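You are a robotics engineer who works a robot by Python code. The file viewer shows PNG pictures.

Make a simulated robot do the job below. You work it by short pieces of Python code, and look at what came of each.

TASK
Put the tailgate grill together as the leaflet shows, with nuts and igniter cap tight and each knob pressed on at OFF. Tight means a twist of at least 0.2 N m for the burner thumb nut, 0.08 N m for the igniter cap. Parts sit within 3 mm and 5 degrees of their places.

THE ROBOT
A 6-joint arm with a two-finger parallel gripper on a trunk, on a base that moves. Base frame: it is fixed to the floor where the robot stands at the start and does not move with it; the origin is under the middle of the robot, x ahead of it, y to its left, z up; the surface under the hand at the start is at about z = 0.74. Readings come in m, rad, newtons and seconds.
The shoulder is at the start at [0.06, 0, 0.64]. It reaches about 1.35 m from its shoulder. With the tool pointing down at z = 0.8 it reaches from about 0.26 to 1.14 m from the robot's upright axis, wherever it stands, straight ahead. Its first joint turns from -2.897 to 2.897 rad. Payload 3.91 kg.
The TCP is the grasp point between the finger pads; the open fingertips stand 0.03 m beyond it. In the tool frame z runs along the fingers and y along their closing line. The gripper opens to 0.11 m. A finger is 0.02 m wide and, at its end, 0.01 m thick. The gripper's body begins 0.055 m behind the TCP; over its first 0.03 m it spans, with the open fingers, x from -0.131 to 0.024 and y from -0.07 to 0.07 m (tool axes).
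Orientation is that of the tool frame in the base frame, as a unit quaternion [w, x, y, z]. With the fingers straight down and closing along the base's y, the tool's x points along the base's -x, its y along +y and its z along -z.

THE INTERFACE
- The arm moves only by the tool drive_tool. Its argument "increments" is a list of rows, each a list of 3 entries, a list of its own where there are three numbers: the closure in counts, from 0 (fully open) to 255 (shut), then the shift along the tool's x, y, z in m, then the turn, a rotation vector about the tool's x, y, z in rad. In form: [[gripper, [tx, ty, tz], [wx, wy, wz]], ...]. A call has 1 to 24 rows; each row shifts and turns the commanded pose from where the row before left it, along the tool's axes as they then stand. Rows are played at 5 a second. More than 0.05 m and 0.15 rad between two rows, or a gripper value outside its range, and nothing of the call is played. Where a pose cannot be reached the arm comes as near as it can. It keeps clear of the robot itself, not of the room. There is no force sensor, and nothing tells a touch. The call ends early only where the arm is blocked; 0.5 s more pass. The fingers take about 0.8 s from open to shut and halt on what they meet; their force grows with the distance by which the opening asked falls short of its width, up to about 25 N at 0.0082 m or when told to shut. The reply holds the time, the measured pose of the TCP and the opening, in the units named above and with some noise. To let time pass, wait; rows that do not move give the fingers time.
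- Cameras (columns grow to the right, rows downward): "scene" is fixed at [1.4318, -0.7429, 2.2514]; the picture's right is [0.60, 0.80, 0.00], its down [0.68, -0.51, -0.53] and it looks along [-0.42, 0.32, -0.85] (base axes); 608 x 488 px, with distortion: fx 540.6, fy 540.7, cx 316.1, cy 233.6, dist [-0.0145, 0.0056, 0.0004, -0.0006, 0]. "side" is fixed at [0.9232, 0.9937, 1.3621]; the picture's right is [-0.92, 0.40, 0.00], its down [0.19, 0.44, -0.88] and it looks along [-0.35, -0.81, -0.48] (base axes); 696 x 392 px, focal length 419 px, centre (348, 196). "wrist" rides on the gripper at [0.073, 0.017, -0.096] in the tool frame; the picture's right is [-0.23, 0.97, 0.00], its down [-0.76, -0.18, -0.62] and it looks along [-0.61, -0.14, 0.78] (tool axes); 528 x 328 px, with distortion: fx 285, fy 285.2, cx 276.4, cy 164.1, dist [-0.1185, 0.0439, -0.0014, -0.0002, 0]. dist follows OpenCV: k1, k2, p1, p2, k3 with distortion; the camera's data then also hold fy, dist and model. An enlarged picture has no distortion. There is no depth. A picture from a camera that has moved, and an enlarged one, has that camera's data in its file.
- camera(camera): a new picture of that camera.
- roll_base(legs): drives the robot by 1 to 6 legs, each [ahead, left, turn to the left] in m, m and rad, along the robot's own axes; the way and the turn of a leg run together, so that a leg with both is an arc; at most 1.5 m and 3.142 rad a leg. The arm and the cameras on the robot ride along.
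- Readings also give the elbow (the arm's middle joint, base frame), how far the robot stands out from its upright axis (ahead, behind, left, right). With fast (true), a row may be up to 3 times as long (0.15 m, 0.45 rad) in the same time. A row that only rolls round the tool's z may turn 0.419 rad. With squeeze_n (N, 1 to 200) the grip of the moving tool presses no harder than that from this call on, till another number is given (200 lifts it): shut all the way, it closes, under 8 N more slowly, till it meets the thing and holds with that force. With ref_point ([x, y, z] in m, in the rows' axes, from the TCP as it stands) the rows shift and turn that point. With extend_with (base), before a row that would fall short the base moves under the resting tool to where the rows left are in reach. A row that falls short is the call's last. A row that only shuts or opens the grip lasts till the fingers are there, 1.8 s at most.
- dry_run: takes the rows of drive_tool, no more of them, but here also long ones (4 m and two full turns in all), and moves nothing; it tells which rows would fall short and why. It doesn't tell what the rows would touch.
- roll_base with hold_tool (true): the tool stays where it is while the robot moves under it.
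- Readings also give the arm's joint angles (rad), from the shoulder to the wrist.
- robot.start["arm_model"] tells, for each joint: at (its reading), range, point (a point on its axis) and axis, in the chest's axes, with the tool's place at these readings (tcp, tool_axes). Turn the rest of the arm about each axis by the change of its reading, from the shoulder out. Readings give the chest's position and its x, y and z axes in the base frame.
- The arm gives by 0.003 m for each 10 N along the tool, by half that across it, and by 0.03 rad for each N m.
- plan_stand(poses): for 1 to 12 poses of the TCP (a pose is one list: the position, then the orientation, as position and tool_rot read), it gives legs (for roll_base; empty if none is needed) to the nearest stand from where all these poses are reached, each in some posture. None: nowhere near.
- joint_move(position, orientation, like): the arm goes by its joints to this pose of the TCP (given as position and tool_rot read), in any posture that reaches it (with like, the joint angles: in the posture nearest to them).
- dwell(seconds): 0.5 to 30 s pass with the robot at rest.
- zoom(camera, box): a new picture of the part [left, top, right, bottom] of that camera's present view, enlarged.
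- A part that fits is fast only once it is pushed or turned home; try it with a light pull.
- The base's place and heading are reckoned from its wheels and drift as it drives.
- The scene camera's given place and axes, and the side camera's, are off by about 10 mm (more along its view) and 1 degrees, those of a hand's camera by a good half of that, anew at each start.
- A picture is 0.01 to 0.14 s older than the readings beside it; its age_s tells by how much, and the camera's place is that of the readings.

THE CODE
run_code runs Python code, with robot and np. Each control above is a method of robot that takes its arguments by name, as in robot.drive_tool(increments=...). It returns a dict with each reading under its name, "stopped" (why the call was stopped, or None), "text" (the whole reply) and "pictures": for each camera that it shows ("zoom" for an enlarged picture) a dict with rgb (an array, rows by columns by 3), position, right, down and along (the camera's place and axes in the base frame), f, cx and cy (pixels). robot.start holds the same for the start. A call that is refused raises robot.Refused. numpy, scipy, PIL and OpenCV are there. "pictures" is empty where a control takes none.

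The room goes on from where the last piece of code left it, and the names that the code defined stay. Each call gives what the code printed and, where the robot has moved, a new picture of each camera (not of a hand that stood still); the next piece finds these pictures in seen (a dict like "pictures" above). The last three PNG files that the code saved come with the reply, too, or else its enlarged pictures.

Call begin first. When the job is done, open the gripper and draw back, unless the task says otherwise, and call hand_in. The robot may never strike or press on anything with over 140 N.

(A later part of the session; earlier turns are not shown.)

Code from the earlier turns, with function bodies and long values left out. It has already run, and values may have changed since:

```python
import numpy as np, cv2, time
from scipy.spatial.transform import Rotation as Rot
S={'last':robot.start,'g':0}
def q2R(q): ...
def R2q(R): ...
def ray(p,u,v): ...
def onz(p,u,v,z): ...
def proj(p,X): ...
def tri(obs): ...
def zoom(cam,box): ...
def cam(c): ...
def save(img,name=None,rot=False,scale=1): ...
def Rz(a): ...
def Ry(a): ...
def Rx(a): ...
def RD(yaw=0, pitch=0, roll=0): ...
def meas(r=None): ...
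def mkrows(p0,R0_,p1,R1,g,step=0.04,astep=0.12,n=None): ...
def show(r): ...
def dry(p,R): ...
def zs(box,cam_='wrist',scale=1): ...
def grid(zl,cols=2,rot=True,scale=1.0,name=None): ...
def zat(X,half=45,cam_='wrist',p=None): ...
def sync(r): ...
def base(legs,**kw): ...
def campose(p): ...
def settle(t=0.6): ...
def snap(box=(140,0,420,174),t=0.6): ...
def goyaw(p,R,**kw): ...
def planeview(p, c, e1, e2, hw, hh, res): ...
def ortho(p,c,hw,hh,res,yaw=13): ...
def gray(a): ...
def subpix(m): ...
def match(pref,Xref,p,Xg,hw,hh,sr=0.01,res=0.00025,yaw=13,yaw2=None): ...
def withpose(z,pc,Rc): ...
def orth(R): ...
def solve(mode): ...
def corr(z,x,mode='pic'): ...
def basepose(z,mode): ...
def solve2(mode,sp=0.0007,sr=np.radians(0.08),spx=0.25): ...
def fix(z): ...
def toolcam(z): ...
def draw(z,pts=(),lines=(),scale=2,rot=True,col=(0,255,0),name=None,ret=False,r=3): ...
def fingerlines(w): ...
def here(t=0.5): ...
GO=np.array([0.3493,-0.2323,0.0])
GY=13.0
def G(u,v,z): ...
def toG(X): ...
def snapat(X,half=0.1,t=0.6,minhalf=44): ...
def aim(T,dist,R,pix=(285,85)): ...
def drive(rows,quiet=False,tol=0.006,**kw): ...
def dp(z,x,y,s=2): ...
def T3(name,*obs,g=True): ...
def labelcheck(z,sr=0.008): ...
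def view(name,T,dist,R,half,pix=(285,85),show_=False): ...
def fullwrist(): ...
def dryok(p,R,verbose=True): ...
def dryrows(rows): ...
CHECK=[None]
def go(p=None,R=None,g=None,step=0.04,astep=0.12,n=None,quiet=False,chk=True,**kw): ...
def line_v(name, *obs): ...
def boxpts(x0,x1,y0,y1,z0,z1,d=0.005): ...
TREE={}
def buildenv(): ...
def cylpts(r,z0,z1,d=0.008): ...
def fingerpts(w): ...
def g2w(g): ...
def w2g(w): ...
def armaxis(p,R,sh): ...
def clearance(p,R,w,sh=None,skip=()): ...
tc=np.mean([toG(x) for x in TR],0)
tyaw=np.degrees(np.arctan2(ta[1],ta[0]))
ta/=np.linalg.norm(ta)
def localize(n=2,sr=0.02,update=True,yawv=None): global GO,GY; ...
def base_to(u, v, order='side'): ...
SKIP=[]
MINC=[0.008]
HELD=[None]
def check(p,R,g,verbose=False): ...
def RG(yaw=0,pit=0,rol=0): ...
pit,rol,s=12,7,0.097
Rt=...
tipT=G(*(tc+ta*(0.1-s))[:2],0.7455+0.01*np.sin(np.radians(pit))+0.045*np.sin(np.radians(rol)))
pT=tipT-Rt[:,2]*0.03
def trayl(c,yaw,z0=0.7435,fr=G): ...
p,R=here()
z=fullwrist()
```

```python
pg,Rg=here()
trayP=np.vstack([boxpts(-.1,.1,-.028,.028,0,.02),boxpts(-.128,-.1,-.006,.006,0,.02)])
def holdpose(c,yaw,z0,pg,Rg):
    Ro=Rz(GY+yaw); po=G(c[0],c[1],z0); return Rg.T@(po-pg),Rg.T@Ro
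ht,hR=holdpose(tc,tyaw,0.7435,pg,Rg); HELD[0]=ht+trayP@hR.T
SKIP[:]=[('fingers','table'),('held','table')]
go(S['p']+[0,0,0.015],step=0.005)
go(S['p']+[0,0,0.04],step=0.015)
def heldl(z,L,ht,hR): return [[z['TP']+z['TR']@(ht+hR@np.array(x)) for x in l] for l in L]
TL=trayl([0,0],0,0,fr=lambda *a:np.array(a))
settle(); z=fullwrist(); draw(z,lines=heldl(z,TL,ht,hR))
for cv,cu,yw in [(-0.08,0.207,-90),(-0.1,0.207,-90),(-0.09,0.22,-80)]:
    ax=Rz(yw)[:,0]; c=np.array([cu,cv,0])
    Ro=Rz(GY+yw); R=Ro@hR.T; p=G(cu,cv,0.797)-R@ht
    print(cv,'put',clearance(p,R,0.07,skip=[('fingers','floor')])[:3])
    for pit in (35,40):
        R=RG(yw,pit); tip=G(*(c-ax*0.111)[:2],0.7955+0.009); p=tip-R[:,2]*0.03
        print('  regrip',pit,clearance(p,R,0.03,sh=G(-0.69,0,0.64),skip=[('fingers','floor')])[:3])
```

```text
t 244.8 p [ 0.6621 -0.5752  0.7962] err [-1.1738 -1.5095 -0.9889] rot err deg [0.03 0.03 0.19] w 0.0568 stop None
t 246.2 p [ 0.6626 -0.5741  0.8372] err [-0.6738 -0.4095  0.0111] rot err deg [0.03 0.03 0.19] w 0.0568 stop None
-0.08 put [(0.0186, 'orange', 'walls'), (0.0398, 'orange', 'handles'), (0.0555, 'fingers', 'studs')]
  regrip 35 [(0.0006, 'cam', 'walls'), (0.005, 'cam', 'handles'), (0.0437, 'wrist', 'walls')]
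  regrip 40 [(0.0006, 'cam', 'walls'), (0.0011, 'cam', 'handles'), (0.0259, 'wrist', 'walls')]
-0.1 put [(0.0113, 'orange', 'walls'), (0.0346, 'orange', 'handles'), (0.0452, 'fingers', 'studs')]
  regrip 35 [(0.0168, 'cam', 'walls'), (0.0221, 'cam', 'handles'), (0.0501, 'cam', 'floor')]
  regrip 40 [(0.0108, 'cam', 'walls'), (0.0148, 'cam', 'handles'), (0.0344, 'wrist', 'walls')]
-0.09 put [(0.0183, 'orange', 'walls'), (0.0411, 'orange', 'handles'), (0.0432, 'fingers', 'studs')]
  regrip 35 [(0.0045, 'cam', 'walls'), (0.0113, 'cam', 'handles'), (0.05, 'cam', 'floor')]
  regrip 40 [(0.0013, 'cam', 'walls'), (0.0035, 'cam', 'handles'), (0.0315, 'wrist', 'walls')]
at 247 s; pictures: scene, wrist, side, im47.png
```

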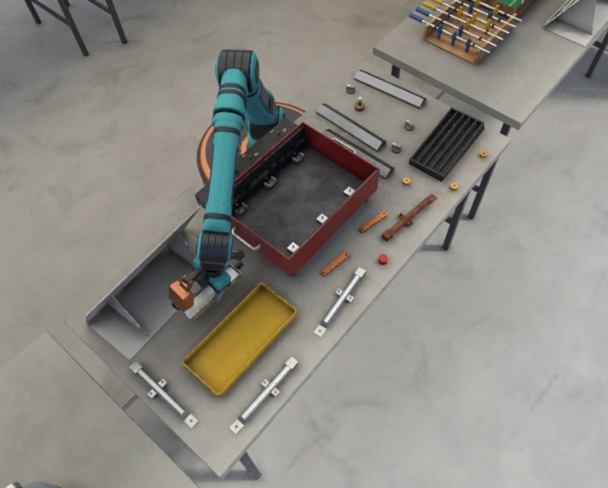

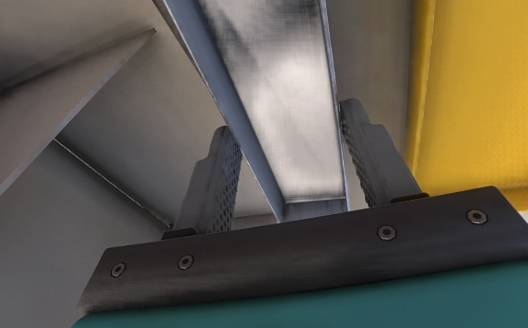

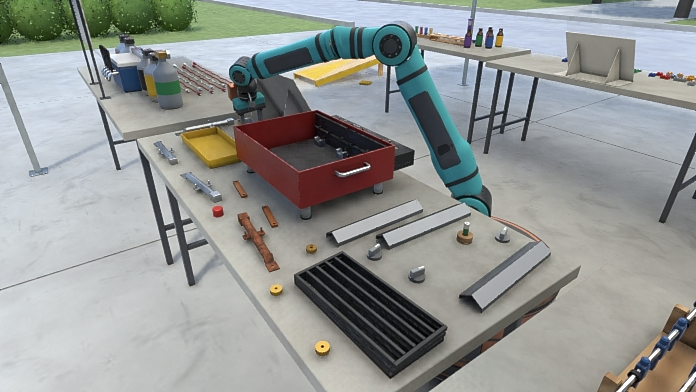

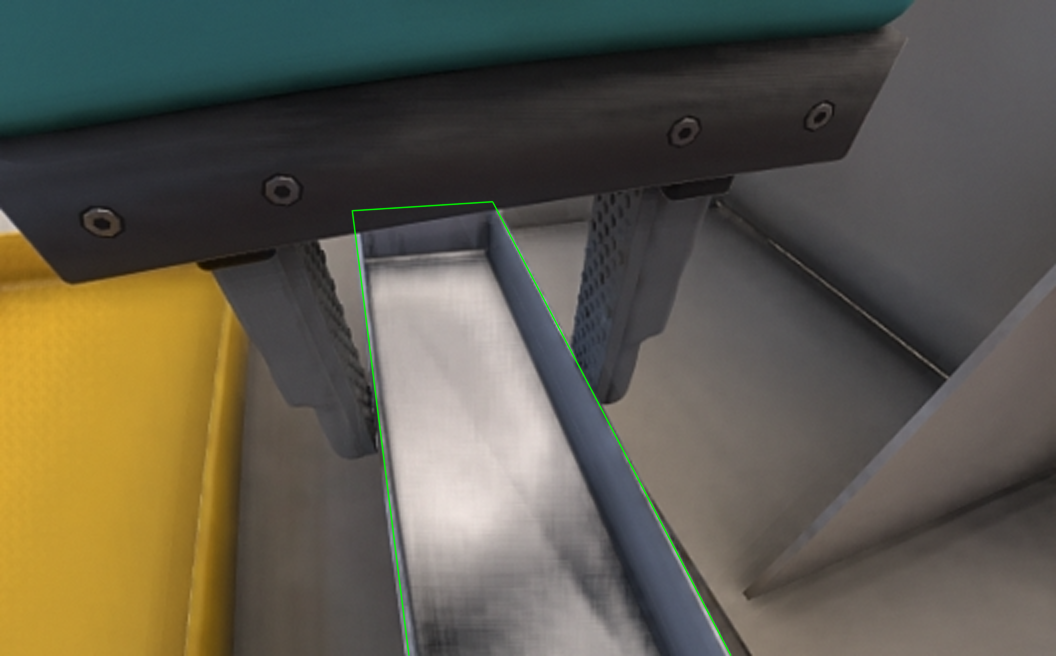

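```python
def toolfor(c,yaw,z0,ht,hR,Ro=None):
    Ro=Rz(GY+yaw) if Ro is None else Ro; R=Ro@hR.T; return G(c[0],c[1],z0)-R@ht,R
go([S['p'][0],S['p'][1],1.0],step=0.03)
p,R=toolfor([0.207,-0.097],-90,0.797,ht,hR)
go([p[0],p[1],1.0],R,step=0.03)
SKIP[:]=[('fingers','floor'),('held','floor')]
go(p+[0,0,0.03],step=0.025)
go(p+[0,0,0.003],step=0.008)
pp,RR=here(); print(toG(pp+RR@ht))
save(zoom('scene',[200,130,380,270]),scale=1.5)
```

```text
t 248.5 p [ 0.6652 -0.5748  0.9983] err [ 1.9262 -1.1095 -1.7   ] rot err deg [ 0.12 -0.04  0.2 ] w 0.0568 stop None
t 251.3 p [ 0.5757 -0.2753  1.0018] err [-0.2302 -0.1443  1.8   ] rot err deg [ 0.09  0.09 -0.32] w 0.0568 stop None
  clr (0.016, 'held', 'walls', 0.5)
t 253.0 p [ 0.5742 -0.2756  0.8668] err [-1.7302 -0.4443  0.7848] rot err deg [ 0.09  0.09 -0.32] w 0.0568 stop None
  clr (0.015, 'orange', 'walls', 1.0)
t 254.4 p [ 0.5762 -0.276   0.84  ] err [ 0.2698 -0.8443  0.9848] rot err deg [ 0.09  0.1  -0.16] w 0.0568 stop None
[ 0.207  -0.0973  0.8007]
at 255 s; pictures: scene, wrist, side, im48.png
```

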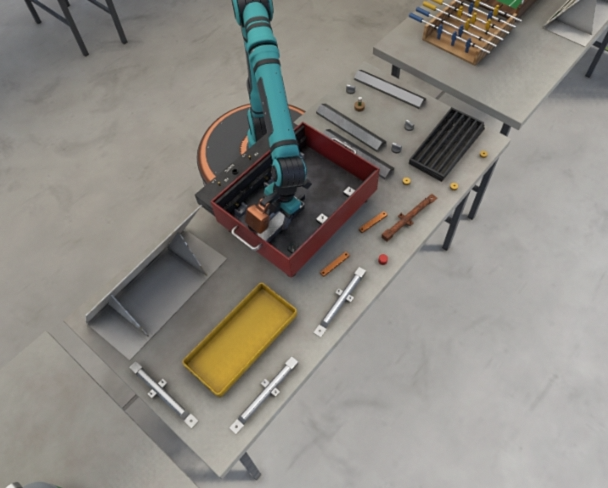

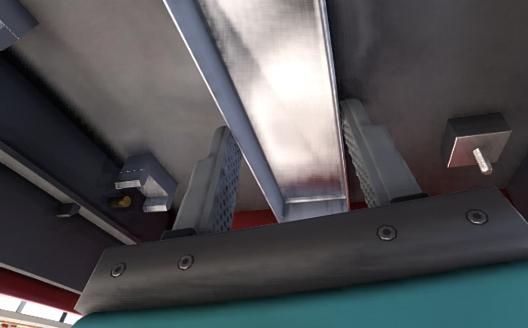

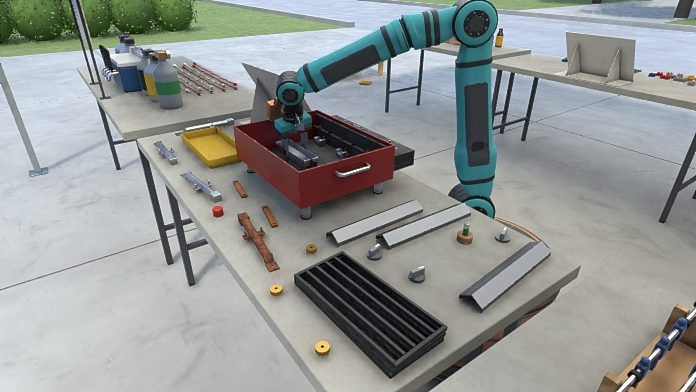

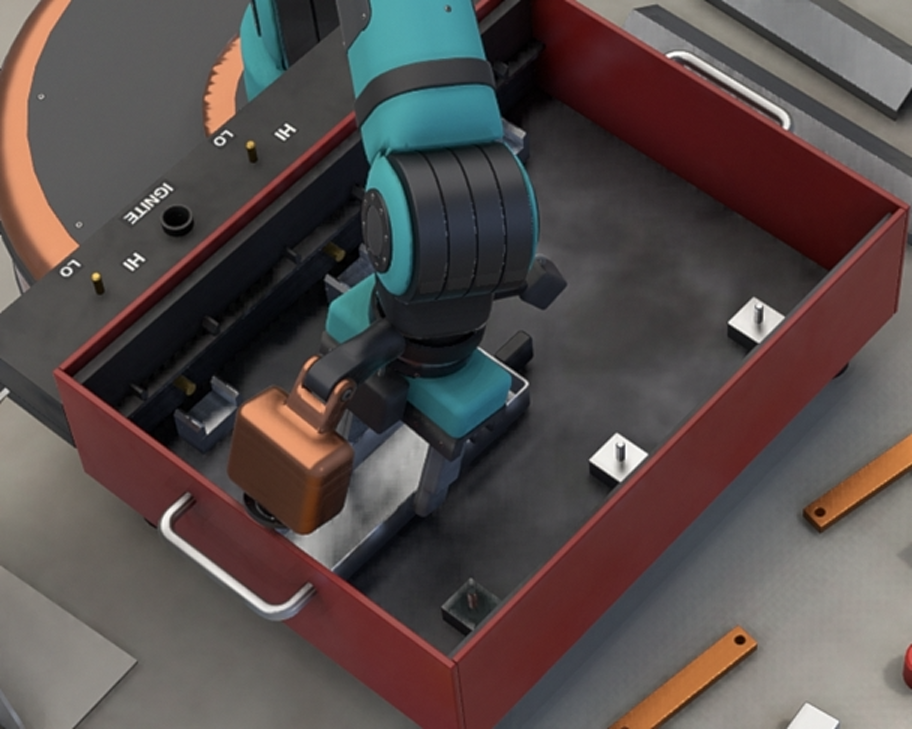

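```python
for i in range(3): go(S['p']+[0,0,-0.0018])
pp,RR=here(); print(toG(pp+RR@ht))
go(g=w2g(0.075)); settle(0.5)
HELD[0]=None
go(S['p']+[0,0,0.03],step=0.01)
go([S['p'][0],S['p'][1],1.02])
go(G(0.2,0.0,1.05),RG(-90,0)); settle()
z=snapat(G(0.207,-0.06,0.815),0.16); draw(z,lines=trayl([0.207,-0.097],-90,0.7965))
```

```text
clr (0.0133, 'orange', 'walls', 1.0)
t 255.4 p [ 0.576  -0.2747  0.8364] err [ 0.0698  0.4557 -0.8152] rot err deg [ 0.09  0.09 -0.32] w 0.0568 stop None
  clr (0.0115, 'orange', 'walls', 1.0)
t 255.8 p [ 0.5757 -0.2754  0.8361] err [-0.2302 -0.2443  0.6848] rot err deg [ 0.09  0.1  -0.16] w 0.0568 stop None
  clr (0.0097, 'orange', 'walls', 1.0)
t 256.0 p [ 0.5757 -0.2754  0.8361] err [-0.2302 -0.2443  2.4848] rot err deg [ 0.09  0.09 -0.32] w 0.0568 stop None
[ 0.2067 -0.097   0.7974]
  clr (0.0097, 'orange', 'walls', 1.0)
t 257.1 p [ 0.5757 -0.2752  0.8325] err [-0.2302 -0.0443 -1.1152] rot err deg [0.2  0.07 0.16] w 0.0748 stop None
  clr (0.0194, 'orange', 'walls', 0.33)
t 258.7 p [ 0.5759 -0.2753  0.8634] err [-0.0302 -0.1443 -0.2152] rot err deg [0.2  0.07 0.16] w 0.0748 stop None
t 260.1 p [ 0.5768 -0.2769  1.0203] err [ 0.8698 -1.7443  0.3   ] rot err deg [ 0.22 -0.09  0.18] w 0.0748 stop None
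t 261.2 p [ 0.5455 -0.1859  1.0502] err [ 0.7488 -0.6347  0.2   ] rot err deg [0.05 0.25 0.17] w 0.0748 stop None
at 262 s; pictures: scene, wrist, side, im49.png
```

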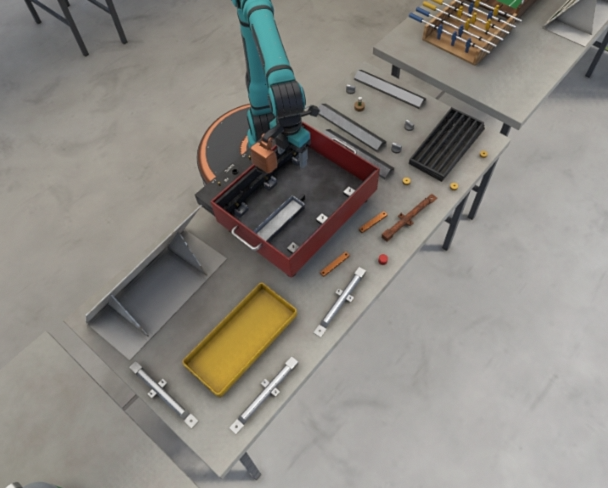

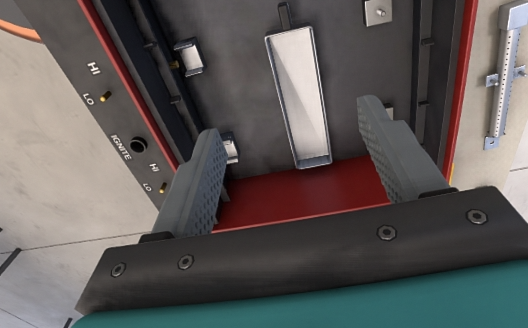

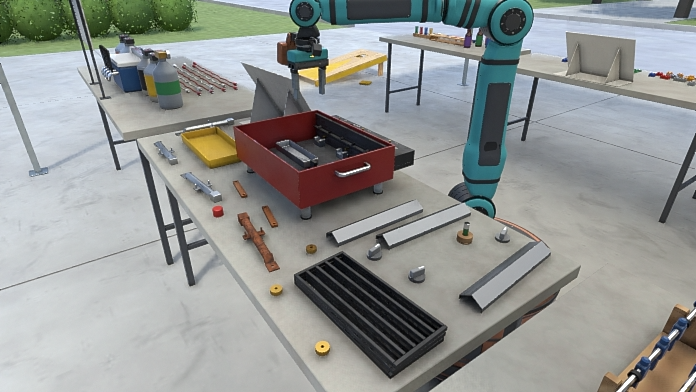

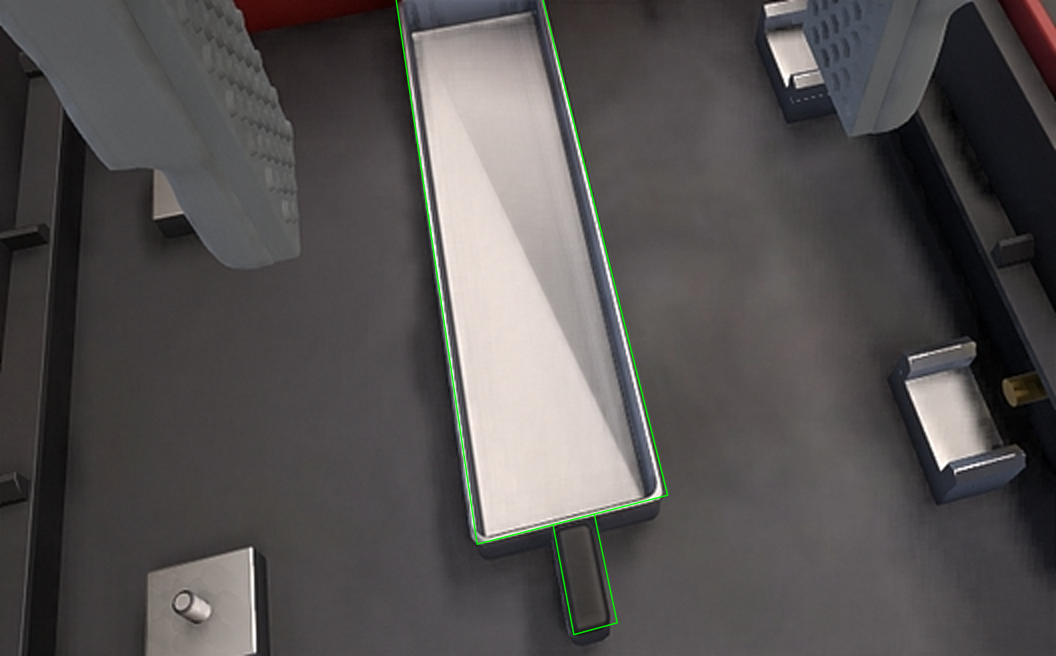

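```python
SKIP[:]=[]
go(G(0.3,0.1,1.15),RG(-20,0))
sh=np.array(S['last']['chest position']); d=G(-0.69,0,0)-sh; print(d)
base([[float(d[0]),0,0],[0,float(d[1]),0]])
S['p'],S['R']=here()
go(G(0.0,0,1.1),RG(0,0))
localize()
print(toG(S['last']['chest position']))
go(G(0.2,0.05,1.03),RG(-90,10)); settle()
z=snapat(G(0.207,-0.03,0.815),0.13); draw(z,lines=trayl([0.2075,-0.097],-90,0.7965))
```

```text
t 266.0 p [ 0.6196 -0.0654  1.1499] err [ 0.3702 -0.3551 -0.1   ] rot err deg [-0.11  0.12 -0.22] w 0.0748 stop None
[-0.3675 -0.398  -0.6401]
clock: 270.4
position: [0.2613, -0.463, 1.1499]
tool_rot: [-0.001, 0.056, 0.998, 0.0]
gripper_width: 0.0748
joint angles: [0.141, -0.009, 0.0, 1.436, 0.0, 1.714, -0.014]
elbow: [-0.2761, -0.3987, 1.2324]
robot x, y, heading: [-0.3709, -0.392, 0.019]
stands out: [0.771, 0.305, 0.305, 0.305]
chest position: [-0.3126, -0.3909, 0.6401]
chest axes: [[0.9999, 0.0161, -0.0029], [-0.0161, 0.9999, 0.0001], [0.0029, -0.0001, 1.0]]
t 273.6 p [ 0.3485 -0.2307  1.0997] err [-1.5522  0.3071 -0.3   ] rot err deg [ 0.03 -0.23 -0.01] w 0.0748 stop None
n 6 shift in G mm [ 6.4  4.5 -0. ] yaw 13.61 scale 1.0023
n 7 shift in G mm [ 6.88  5.16 -0.  ] yaw 13.48 scale 0.998
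GO [ 0.3551 -0.2248  0.    ] GY 13.54934999238141
[-0.6877 -0.0046  0.639 ]
t 279.9 p [ 0.5373 -0.1262  1.0307] err [-0.5266  3.1313  0.7   ] rot err deg [ 0.12 -0.03 -0.09] w 0.0748 stop None
at 281 s; pictures: scene, wrist, side, im50.png
```

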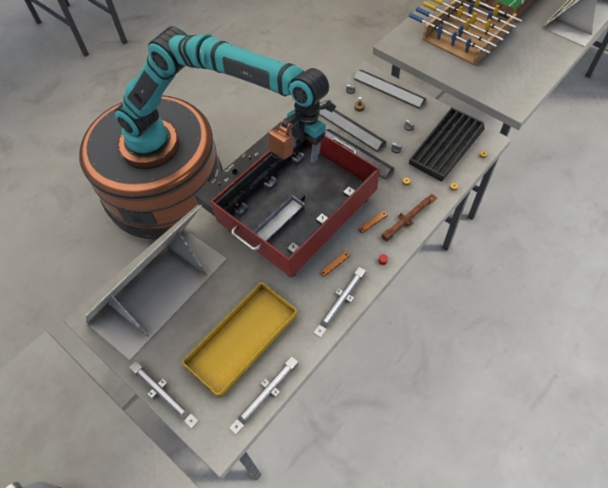

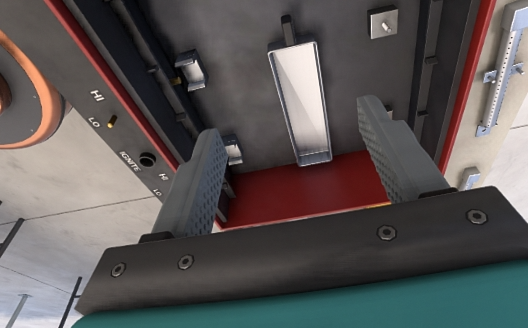

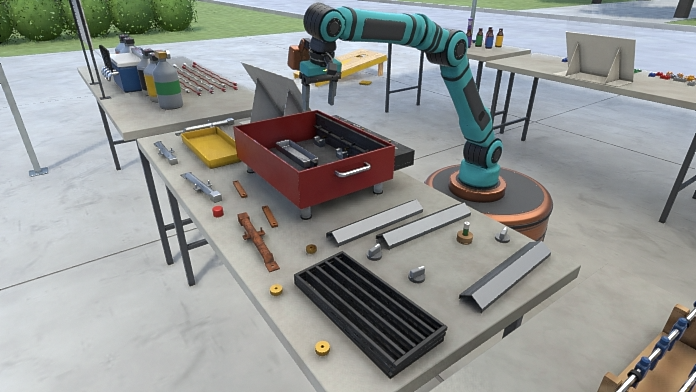

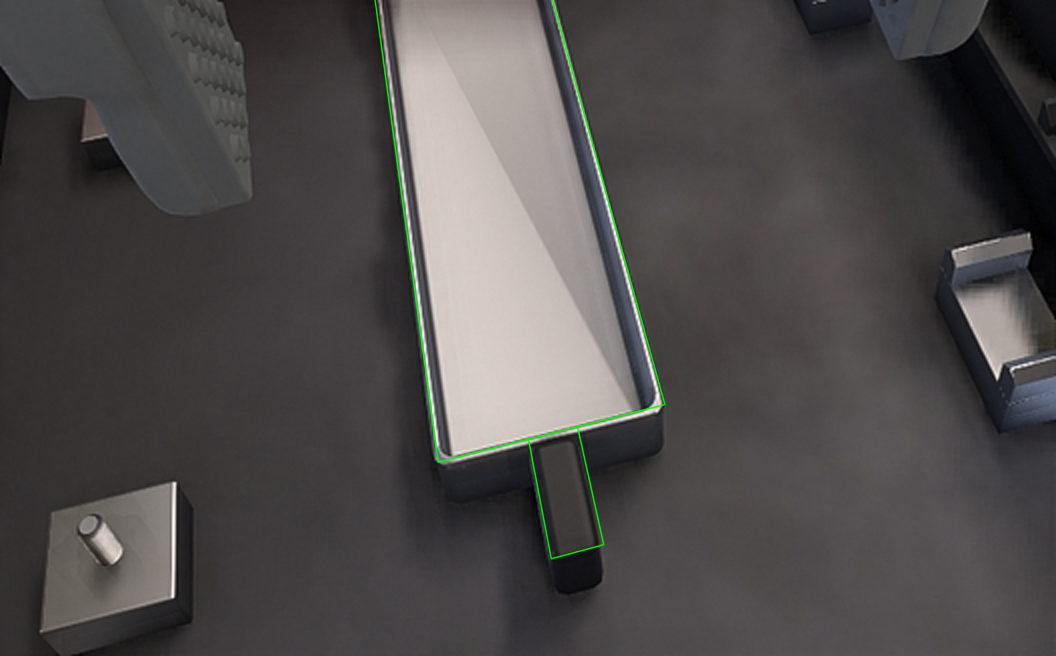

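```python
def goP(p,R=None,it=2,tol=0.0006,**kw):
    # go, then trim the aim by the measured error
    R=S['R'] if R is None else R
    p=np.array(p,float)
    go(p+S.get('off',0)*0,R,quiet=True,**kw)
    for i in range(it):
        pm,Rm=here(); e=p-pm
        if np.linalg.norm(e)<tol: break
        go(S['p']+e*0.8,quiet=True,chk=False)
    else: pm,Rm=here()
    print('at G',toG(pm),'err mm',((pm-p)@Rz(GY)*1000).round(1),'rot',np.degrees(Rot.from_matrix(Rm@R.T).as_rotvec()).round(2))
    return pm,Rm
R=RG(-90,35); tip=G(0.2075,0.0155,0.8045); p=tip-R[:,2]*0.03
SKIP[:]=[('fingers','floor')]
go(p+G(0,-0.02,0.14)-G(0,0,0),R,g=w2g(0.034))
go(p+G(0,-0.003,0.035)-G(0,0,0),step=0.025)
goP(p,step=0.008)
z=fullwrist(); draw(z,lines=trayl([0.2075,-0.097],-90,0.7965))
save(zoom('scene',[220,110,380,250]),scale=1.5)
```

```text
t 282.5 p [ 0.5531 -0.1624  0.9701] err [-0.7549  1.429   1.0254] rot err deg [-0.14 -0.01 -0.01] w 0.038 stop None
t 284.1 p [ 0.5487 -0.1462  0.8651] err [-1.1721  1.1021  1.0254] rot err deg [-0.08  0.13  0.12] w 0.0338 stop None
  clr (0.0123, 'cam', 'walls', 1.0)
at G [0.2072 0.0326 0.8292] err mm [-0.3 -0.1  0.1] rot [-0.08  0.13  0.06]
at 288 s; pictures: scene, wrist, side, im51.png, im52.png
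```

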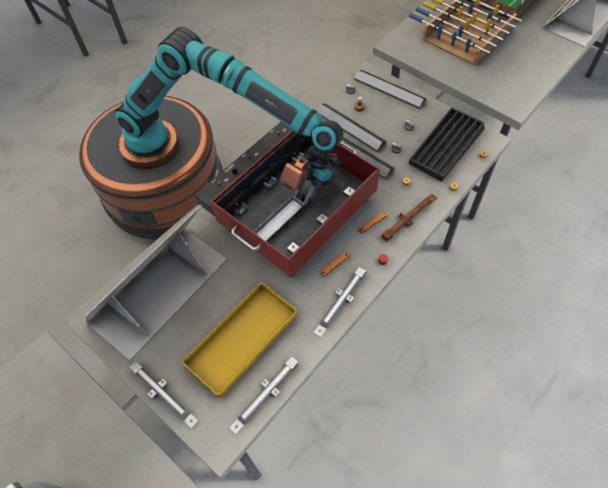

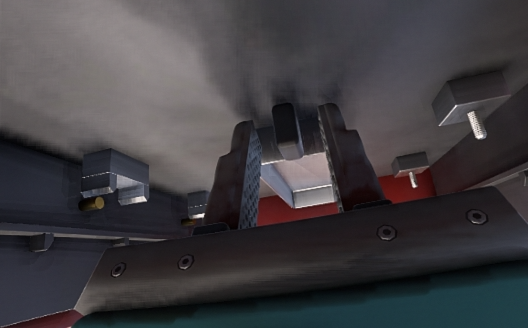

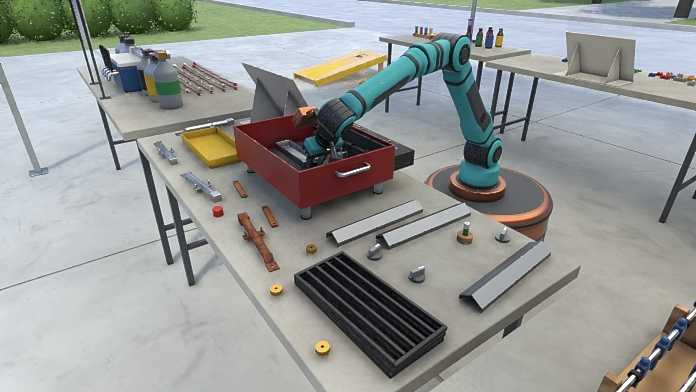

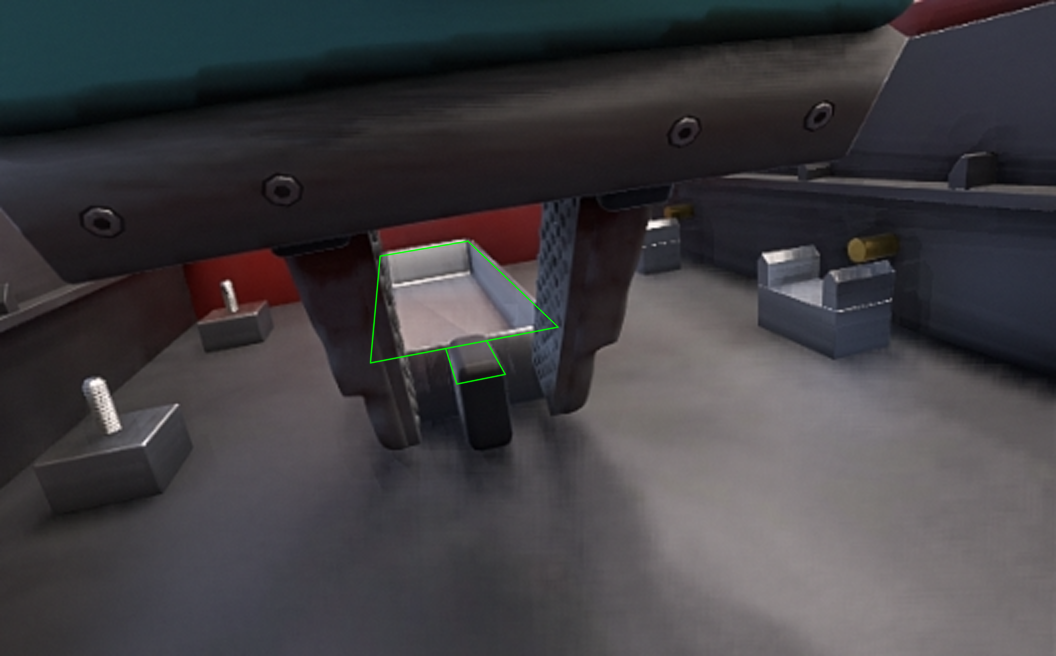

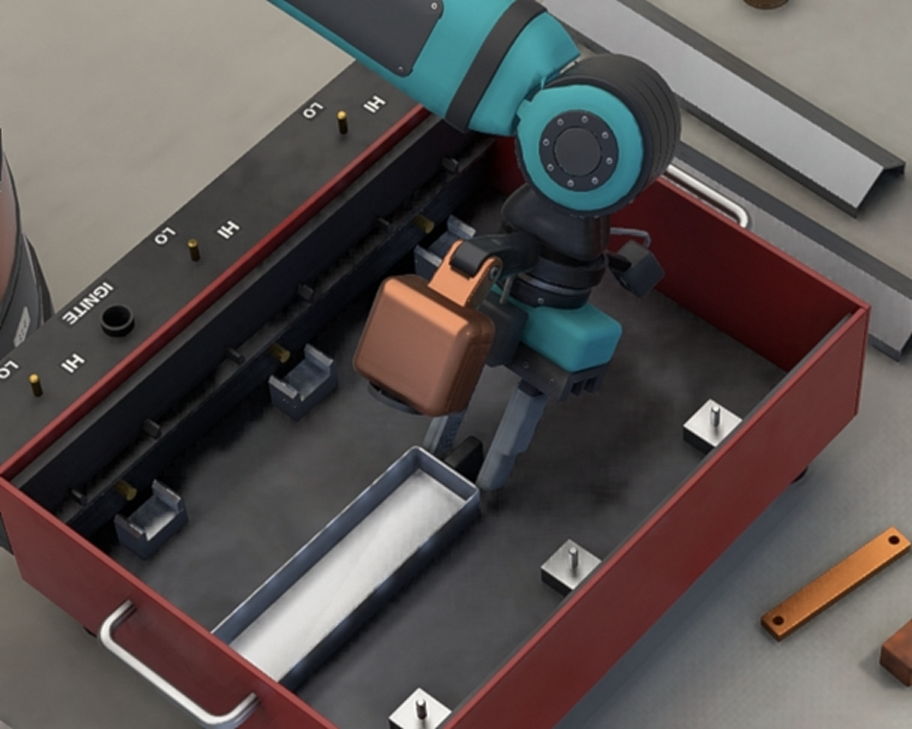

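```python
go(g=255,squeeze_n=200); settle(0.6)
pg,Rg=here(); print(S['last']['gripper_width'])
ht,hR=holdpose([0.2075,-0.097],-90,0.7965,pg,Rg); HELD[0]=ht+trayP@hR.T
z0=snapat(G(0.2075,-0.05,0.81),0.06,t=0); a0=draw(z0,lines=heldl(z0,TL,ht,hR),ret=True)
SKIP[:]=[('fingers','floor'),('held','floor')]
go(S['p']+[0,0,0.012],step=0.004)
go(S['p']+[0,0,0.02],step=0.01)
z=snapat(G(0.2075,-0.05,0.842),0.06,t=1.5); a1=draw(z,lines=heldl(z,TL,ht,hR),ret=True)
save(a0);save(a1)
```

```text
clr (0.0131, 'cam', 'walls', 1.0)
t 288.2 p [ 0.5489 -0.1434  0.8285] err [-0.8912  1.599   0.037 ] rot err deg [-0.08  0.13  0.12] w 0.0116 stop None
0.0116
  clr (0.0131, 'cam', 'walls', 1.0)
t 290.4 p [ 0.5502 -0.1436  0.8396] err [ 0.4088  1.399  -0.863 ] rot err deg [-0.    0.35 -0.04] w 0.0116 stop None
  clr (0.0143, 'cam', 'walls', 0.5)
t 291.6 p [ 0.5487 -0.1434  0.8621] err [-1.0912  1.599   1.637 ] rot err deg [ 0.03 -0.09  0.19] w 0.0116 stop None
at 293 s; pictures: scene, wrist, side, im53.png, im54.png
```

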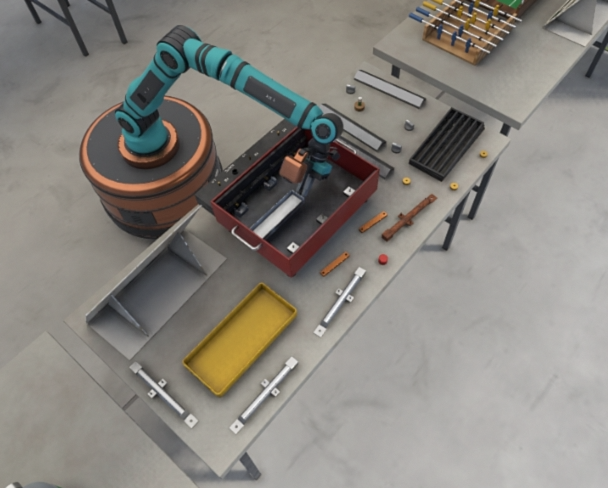

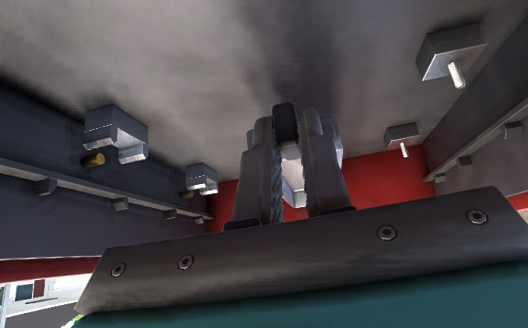

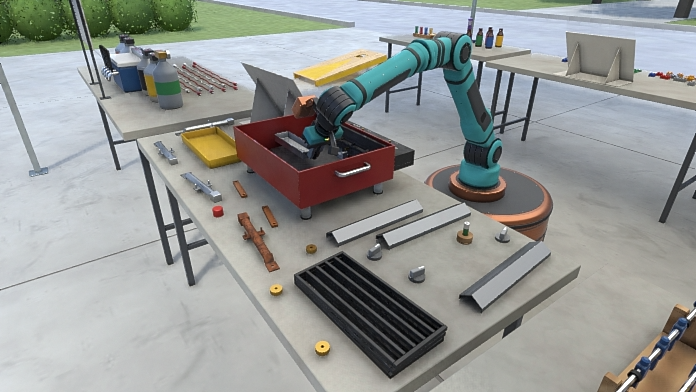

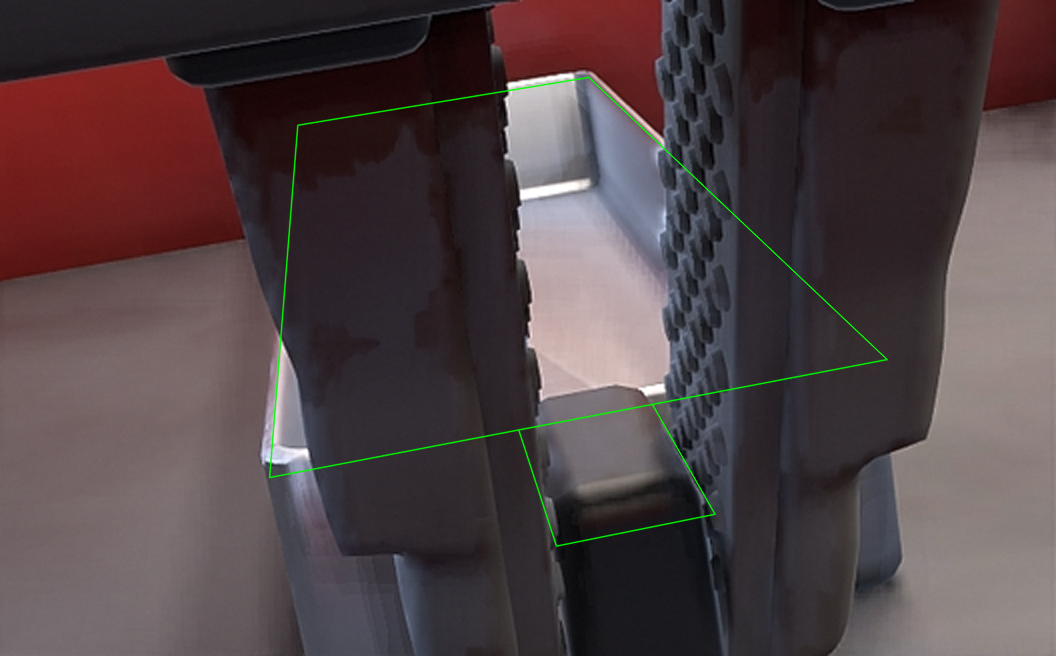

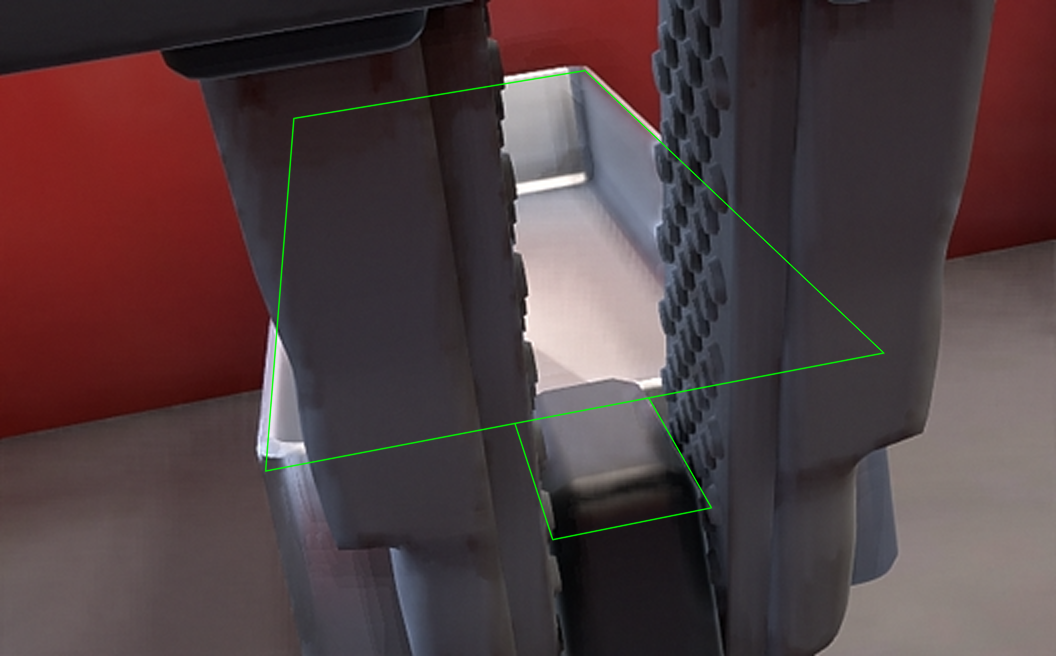

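```python
go(S['p']+[0,0,0.14],step=0.025)
SKIP[:]=[]
p,R=toolfor([-0.05,0],0,0.97,ht,hR); go(p,R,step=0.025,astep=0.08)
p,R=toolfor([-0.156,0],0,0.92,ht,hR); go(p,R,step=0.025)
p,R=toolfor([-0.155,0],0,0.775,ht,hR); print(dryok(p,R)); p,R=toolfor([-0.13,0],0,0.757,ht,hR); print(dryok(p,R))
```

```text
clr (0.0148, 'held', 'walls', 0.08)
t 294.7 p [ 0.5506 -0.1423  1.0001] err [ 0.8088  2.699  -0.363 ] rot err deg [-0.05 -0.07  0.01] w 0.0116 stop None
t 299.3 p [ 0.179  -0.2666  1.0011] err [-0.9529  0.303  -1.6586] rot err deg [-0.01 -0.02 -0.  ] w 0.0116 stop None
t 301.5 p [ 0.0758 -0.2899  0.9542] err [-1.103   1.837   1.4414] rot err deg [-0.08 -0.03 -0.14] w 0.0116 stop None
True
True
at 301 s; pictures: scene, wrist, side
```

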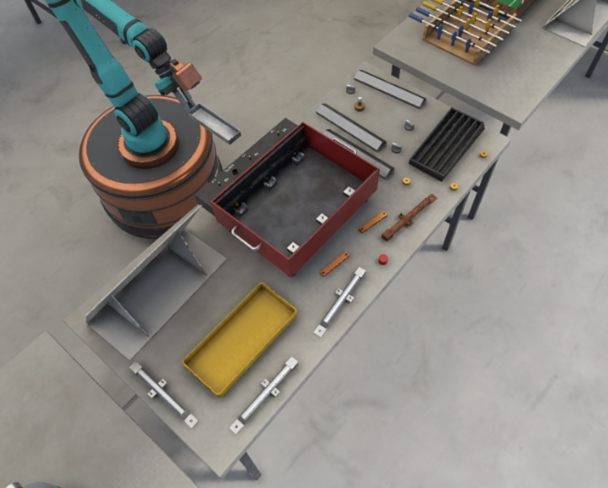

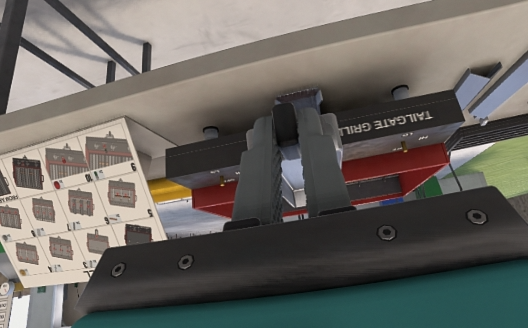

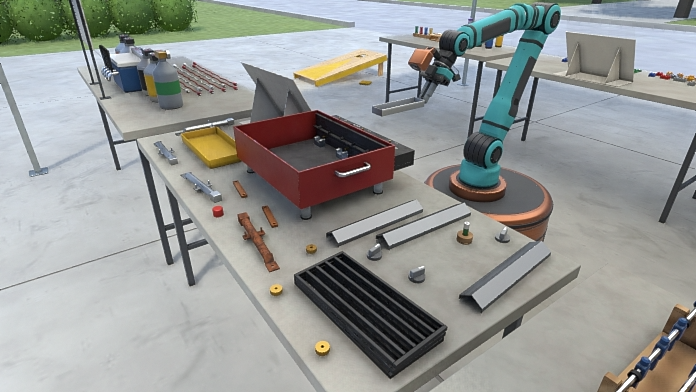

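```python
p,R=toolfor([-0.155,0],0,0.775,ht,hR); go(p,R,step=0.025)
SKIP[:]=[('held','table'),('fingers','table')]
p,R=toolfor([-0.125,-0.0004],0,0.7555,ht,hR); goP(p,R,step=0.012)
chl=[[G(0.015,s*0.029-0.0005,0.771),G(0.0005,s*0.036-0.0005,0.771),G(0.0005,s*0.036-0.0005,0.752),G(0.015,s*0.029-0.0005,0.752),G(0.175,s*0.029-0.0005,0.752)] for s in (1,-1)]
z=snapat(G(-0.02,0,0.765),0.07); draw(z,lines=heldl(z,TL,ht,hR)+chl)
save(zoom('side',[360,150,470,212]),scale=1.5)
```

```text
clr (0.0171, 'held', 'panel', 0.92)
t 303.2 p [ 0.0784 -0.2905  0.808 ] err [0.5248 1.0027 0.2414] rot err deg [-0.08 -0.03 -0.14] w 0.0116 stop None
  clr (0.0135, 'held', 'panel', 0.33)
at G [-0.2555  0.0003  0.7872] err mm [-0.4  0.6 -1.1] rot [ 0.04  0.04 -0.15]
at 308 s; pictures: scene, wrist, side, im55.png, im56.png
```

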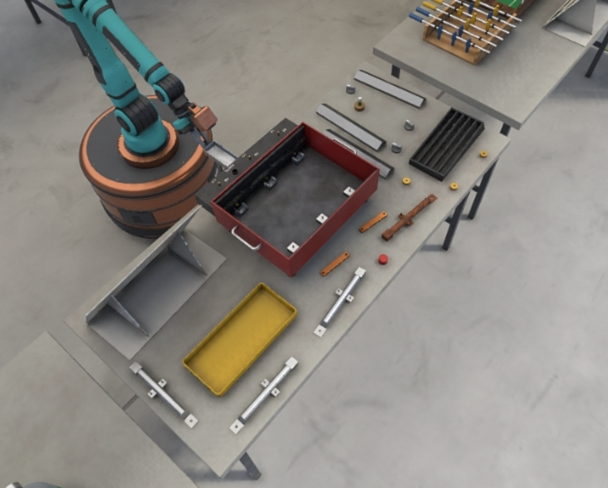

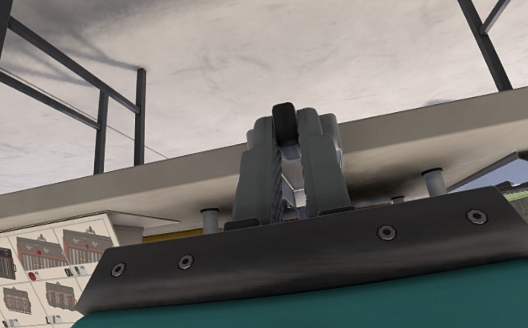

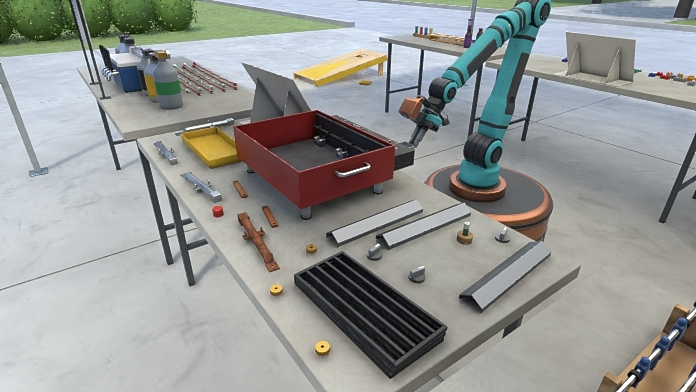

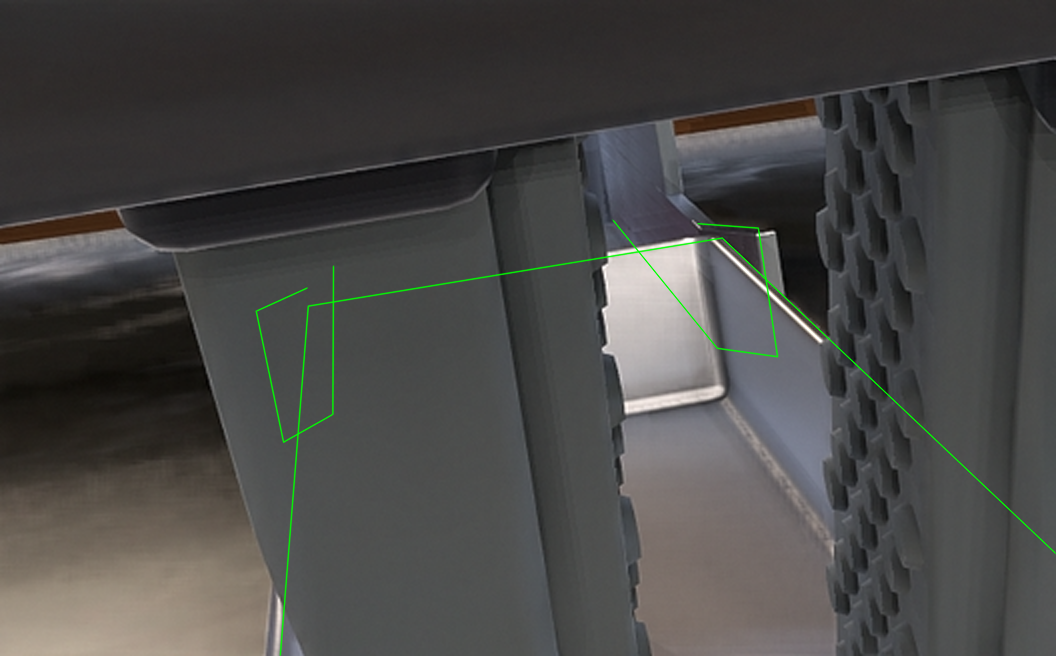

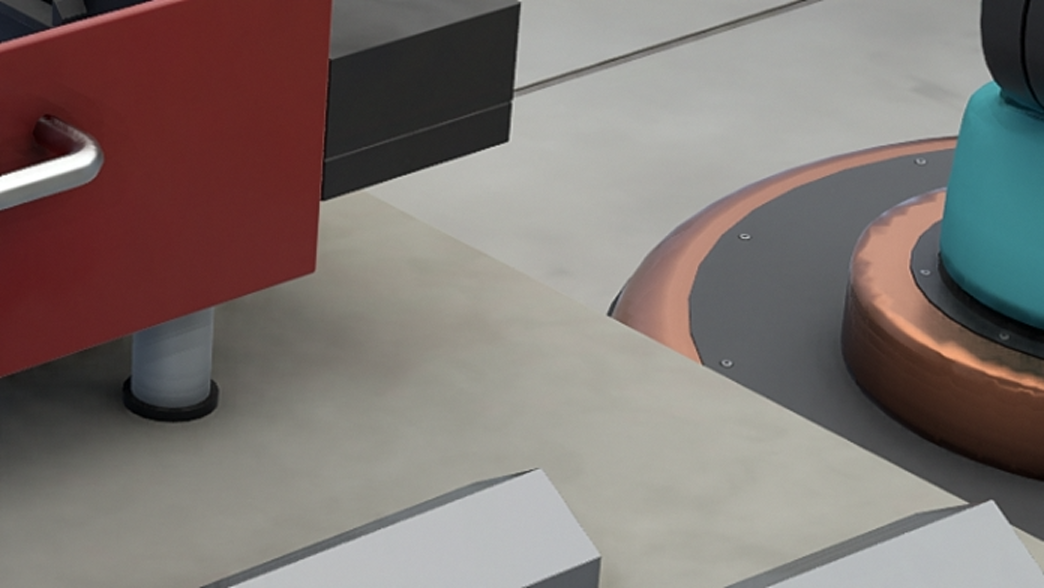

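```python
def dG(u=0,v=0,z=0): return Rz(GY)@np.array([u,v,z])
def rep(tag=''):
    p,R=here(); print(tag,'G',toG(p),'lag mm',((p-S['p'])@Rz(GY)*1000).round(1),'rot',(np.degrees(Rot.from_matrix(R@S['R'].T).as_rotvec())@Rz(GY)).round(2),'w',S['last']['gripper_width']); return p,R
SKIP[:]=[('held','table'),('fingers','table'),('held','floor'),('held','walls'),('held','panel')]
go(S['p']+dG(0,-0.0005,0.001),quiet=True)
for i in range(6):
    go(S['p']+dG(0.025),step=0.006,quiet=True); p,R=rep(); print('   far end',toG(p+R@(ht+hR@np.array([0.1,0,0]))))
    if np.linalg.norm(p-S['p'])>0.004: break
z=snapat(G(-0.02,0,0.765),0.07); draw(z,lines=heldl(z,TL,ht,hR)+chl)
```

```text
G [-0.2302 -0.0005  0.7882] lag mm [ 0.8  0.7 -1.4] rot [ 0.05 -0.02 -0.11] w 0.0116
   far end [-0.     -0.001   0.7555]
 G [-0.2059  0.0002  0.7894] lag mm [ 0.1  1.4 -0.2] rot [ 0.02  0.04 -0.16] w 0.0116
   far end [ 0.0242 -0.0005  0.7565]
 G [-0.1807 -0.0005  0.7884] lag mm [ 0.3  0.6 -1.2] rot [ 0.1   0.06 -0.04] w 0.0116
   far end [ 0.0494 -0.0007  0.7554]
  clr (0.0187, 'held', 'studs', 1.0)
 G [-0.1551  0.0006  0.7888] lag mm [ 0.9  1.8 -0.8] rot [ 0.07  0.03 -0.06] w 0.0116
   far end [0.075  0.0003 0.7559]
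  clr (0.0187, 'held', 'studs', 0.33)
 G [-0.1295  0.0003  0.7895] lag mm [ 1.6  1.4 -0.1] rot [ 0.05  0.02 -0.11] w 0.0116
   far end [ 0.1007 -0.0003  0.7567]
  clr (0.0187, 'held', 'studs', 0.33)
 G [-0.1048 -0.0006  0.7894] lag mm [ 1.3  0.6 -0.2] rot [ 0.08 -0.01 -0.11] w 0.0116
   far end [ 0.1254 -0.001   0.7566]
at 321 s; pictures: scene, wrist, side, im57.png
```

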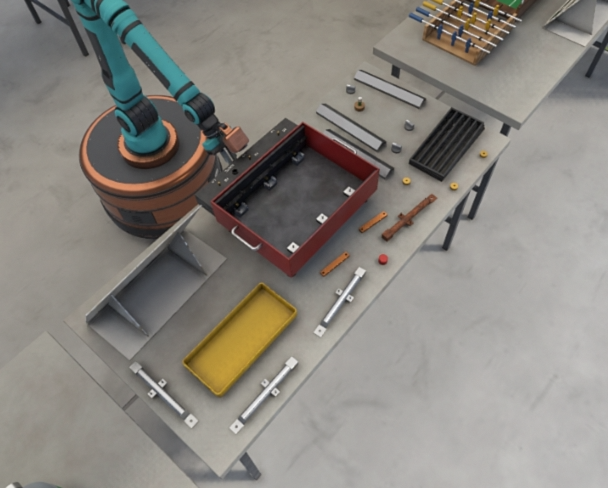

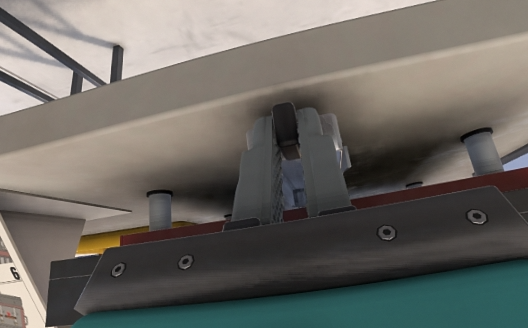

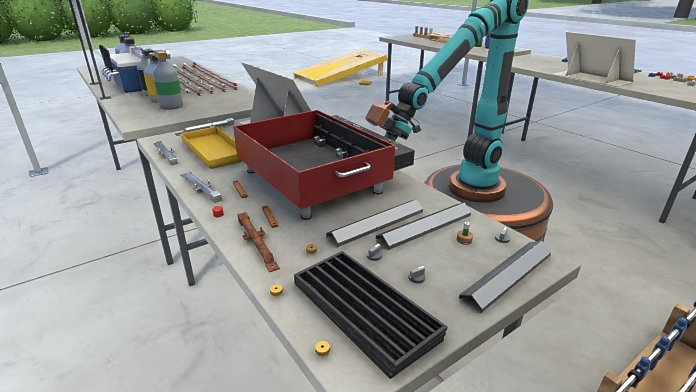

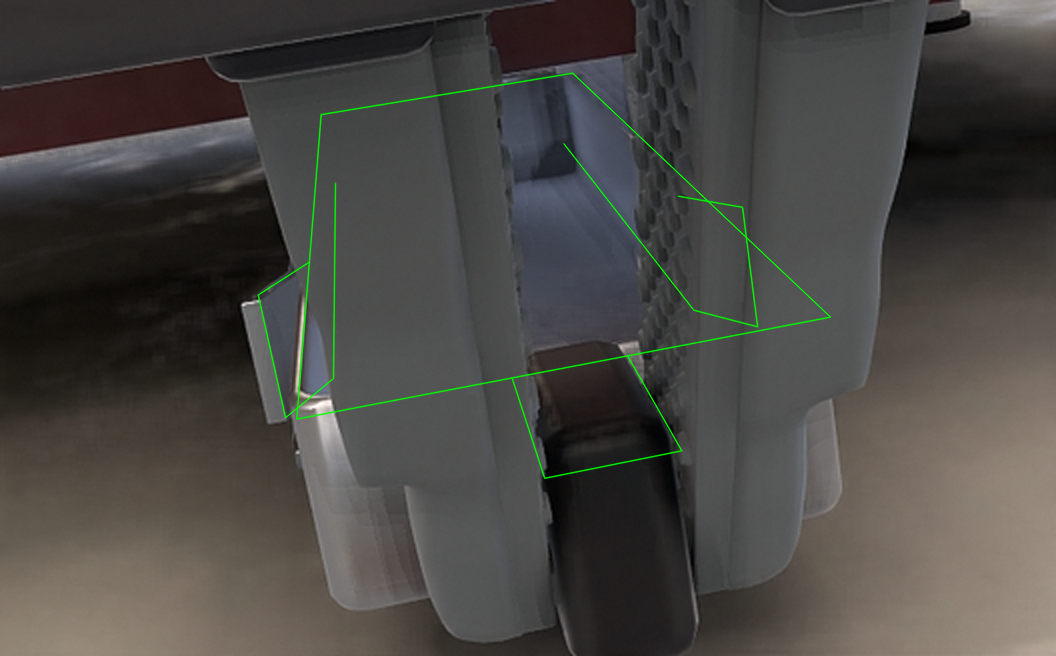

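```python
go(S['p']+dG(0.026),step=0.006,quiet=True); p,R=rep()
go(S['p']+dG(0,0,-0.003),step=0.001,quiet=True); p,R=rep(); print('   far end',toG(p+R@(ht+hR@np.array([0.1,0,0]))))
go(g=w2g(0.03)); settle(0.5); HELD[0]=None
tip=S['p']+S['R'][:,2]*0.03; print(toG(tip))
R=RG(0,52); tip2=tip+dG(-0.003,0,0.002)
go(tip2-R[:,2]*0.03,R,astep=0.05)
rep(); z=snapat(G(-0.04,0,0.765),0.07); draw(z,lines=trayl([0.051,-0.0005],0,0.754)+chl)
```

```text
clr (0.0133, 'orange', 'stems', 1.0)
 G [-0.0781 -0.001   0.7889] lag mm [ 1.9  0.2 -0.7] rot [ 0.06  0.04 -0.11] w 0.0116
  clr (0.0111, 'orange', 'stems', 1.0)
 G [-0.0778  0.0003  0.7873] lag mm [2.2 1.5 0.7] rot [-0.01 -0.1  -0.07] w 0.0116
   far end [ 0.1524 -0.0001  0.7549]
  clr (0.0111, 'orange', 'stems', 1.0)
t 324.9 p [ 0.2782 -0.2428  0.7867] err [0.6142 1.8824 0.1071] rot err deg [ 0.12 -0.12  0.03] w 0.0296 stop None
[-0.0628 -0.0012  0.762 ]
  clr (0.0191, 'orange', 'panel', 0.25)
t 327.2 p [ 0.2697 -0.2466  0.7818] err [ 1.2659  0.3622 -0.6896] rot err deg [ 0.42 -0.2   0.32] w 0.0296 stop None
 G [-0.088  -0.0014  0.782 ] lag mm [ 1.5 -0.1 -0.5] rot [ 0.31 -0.18  0.25] w 0.0296
at 328 s; pictures: scene, wrist, side, im58.png
```

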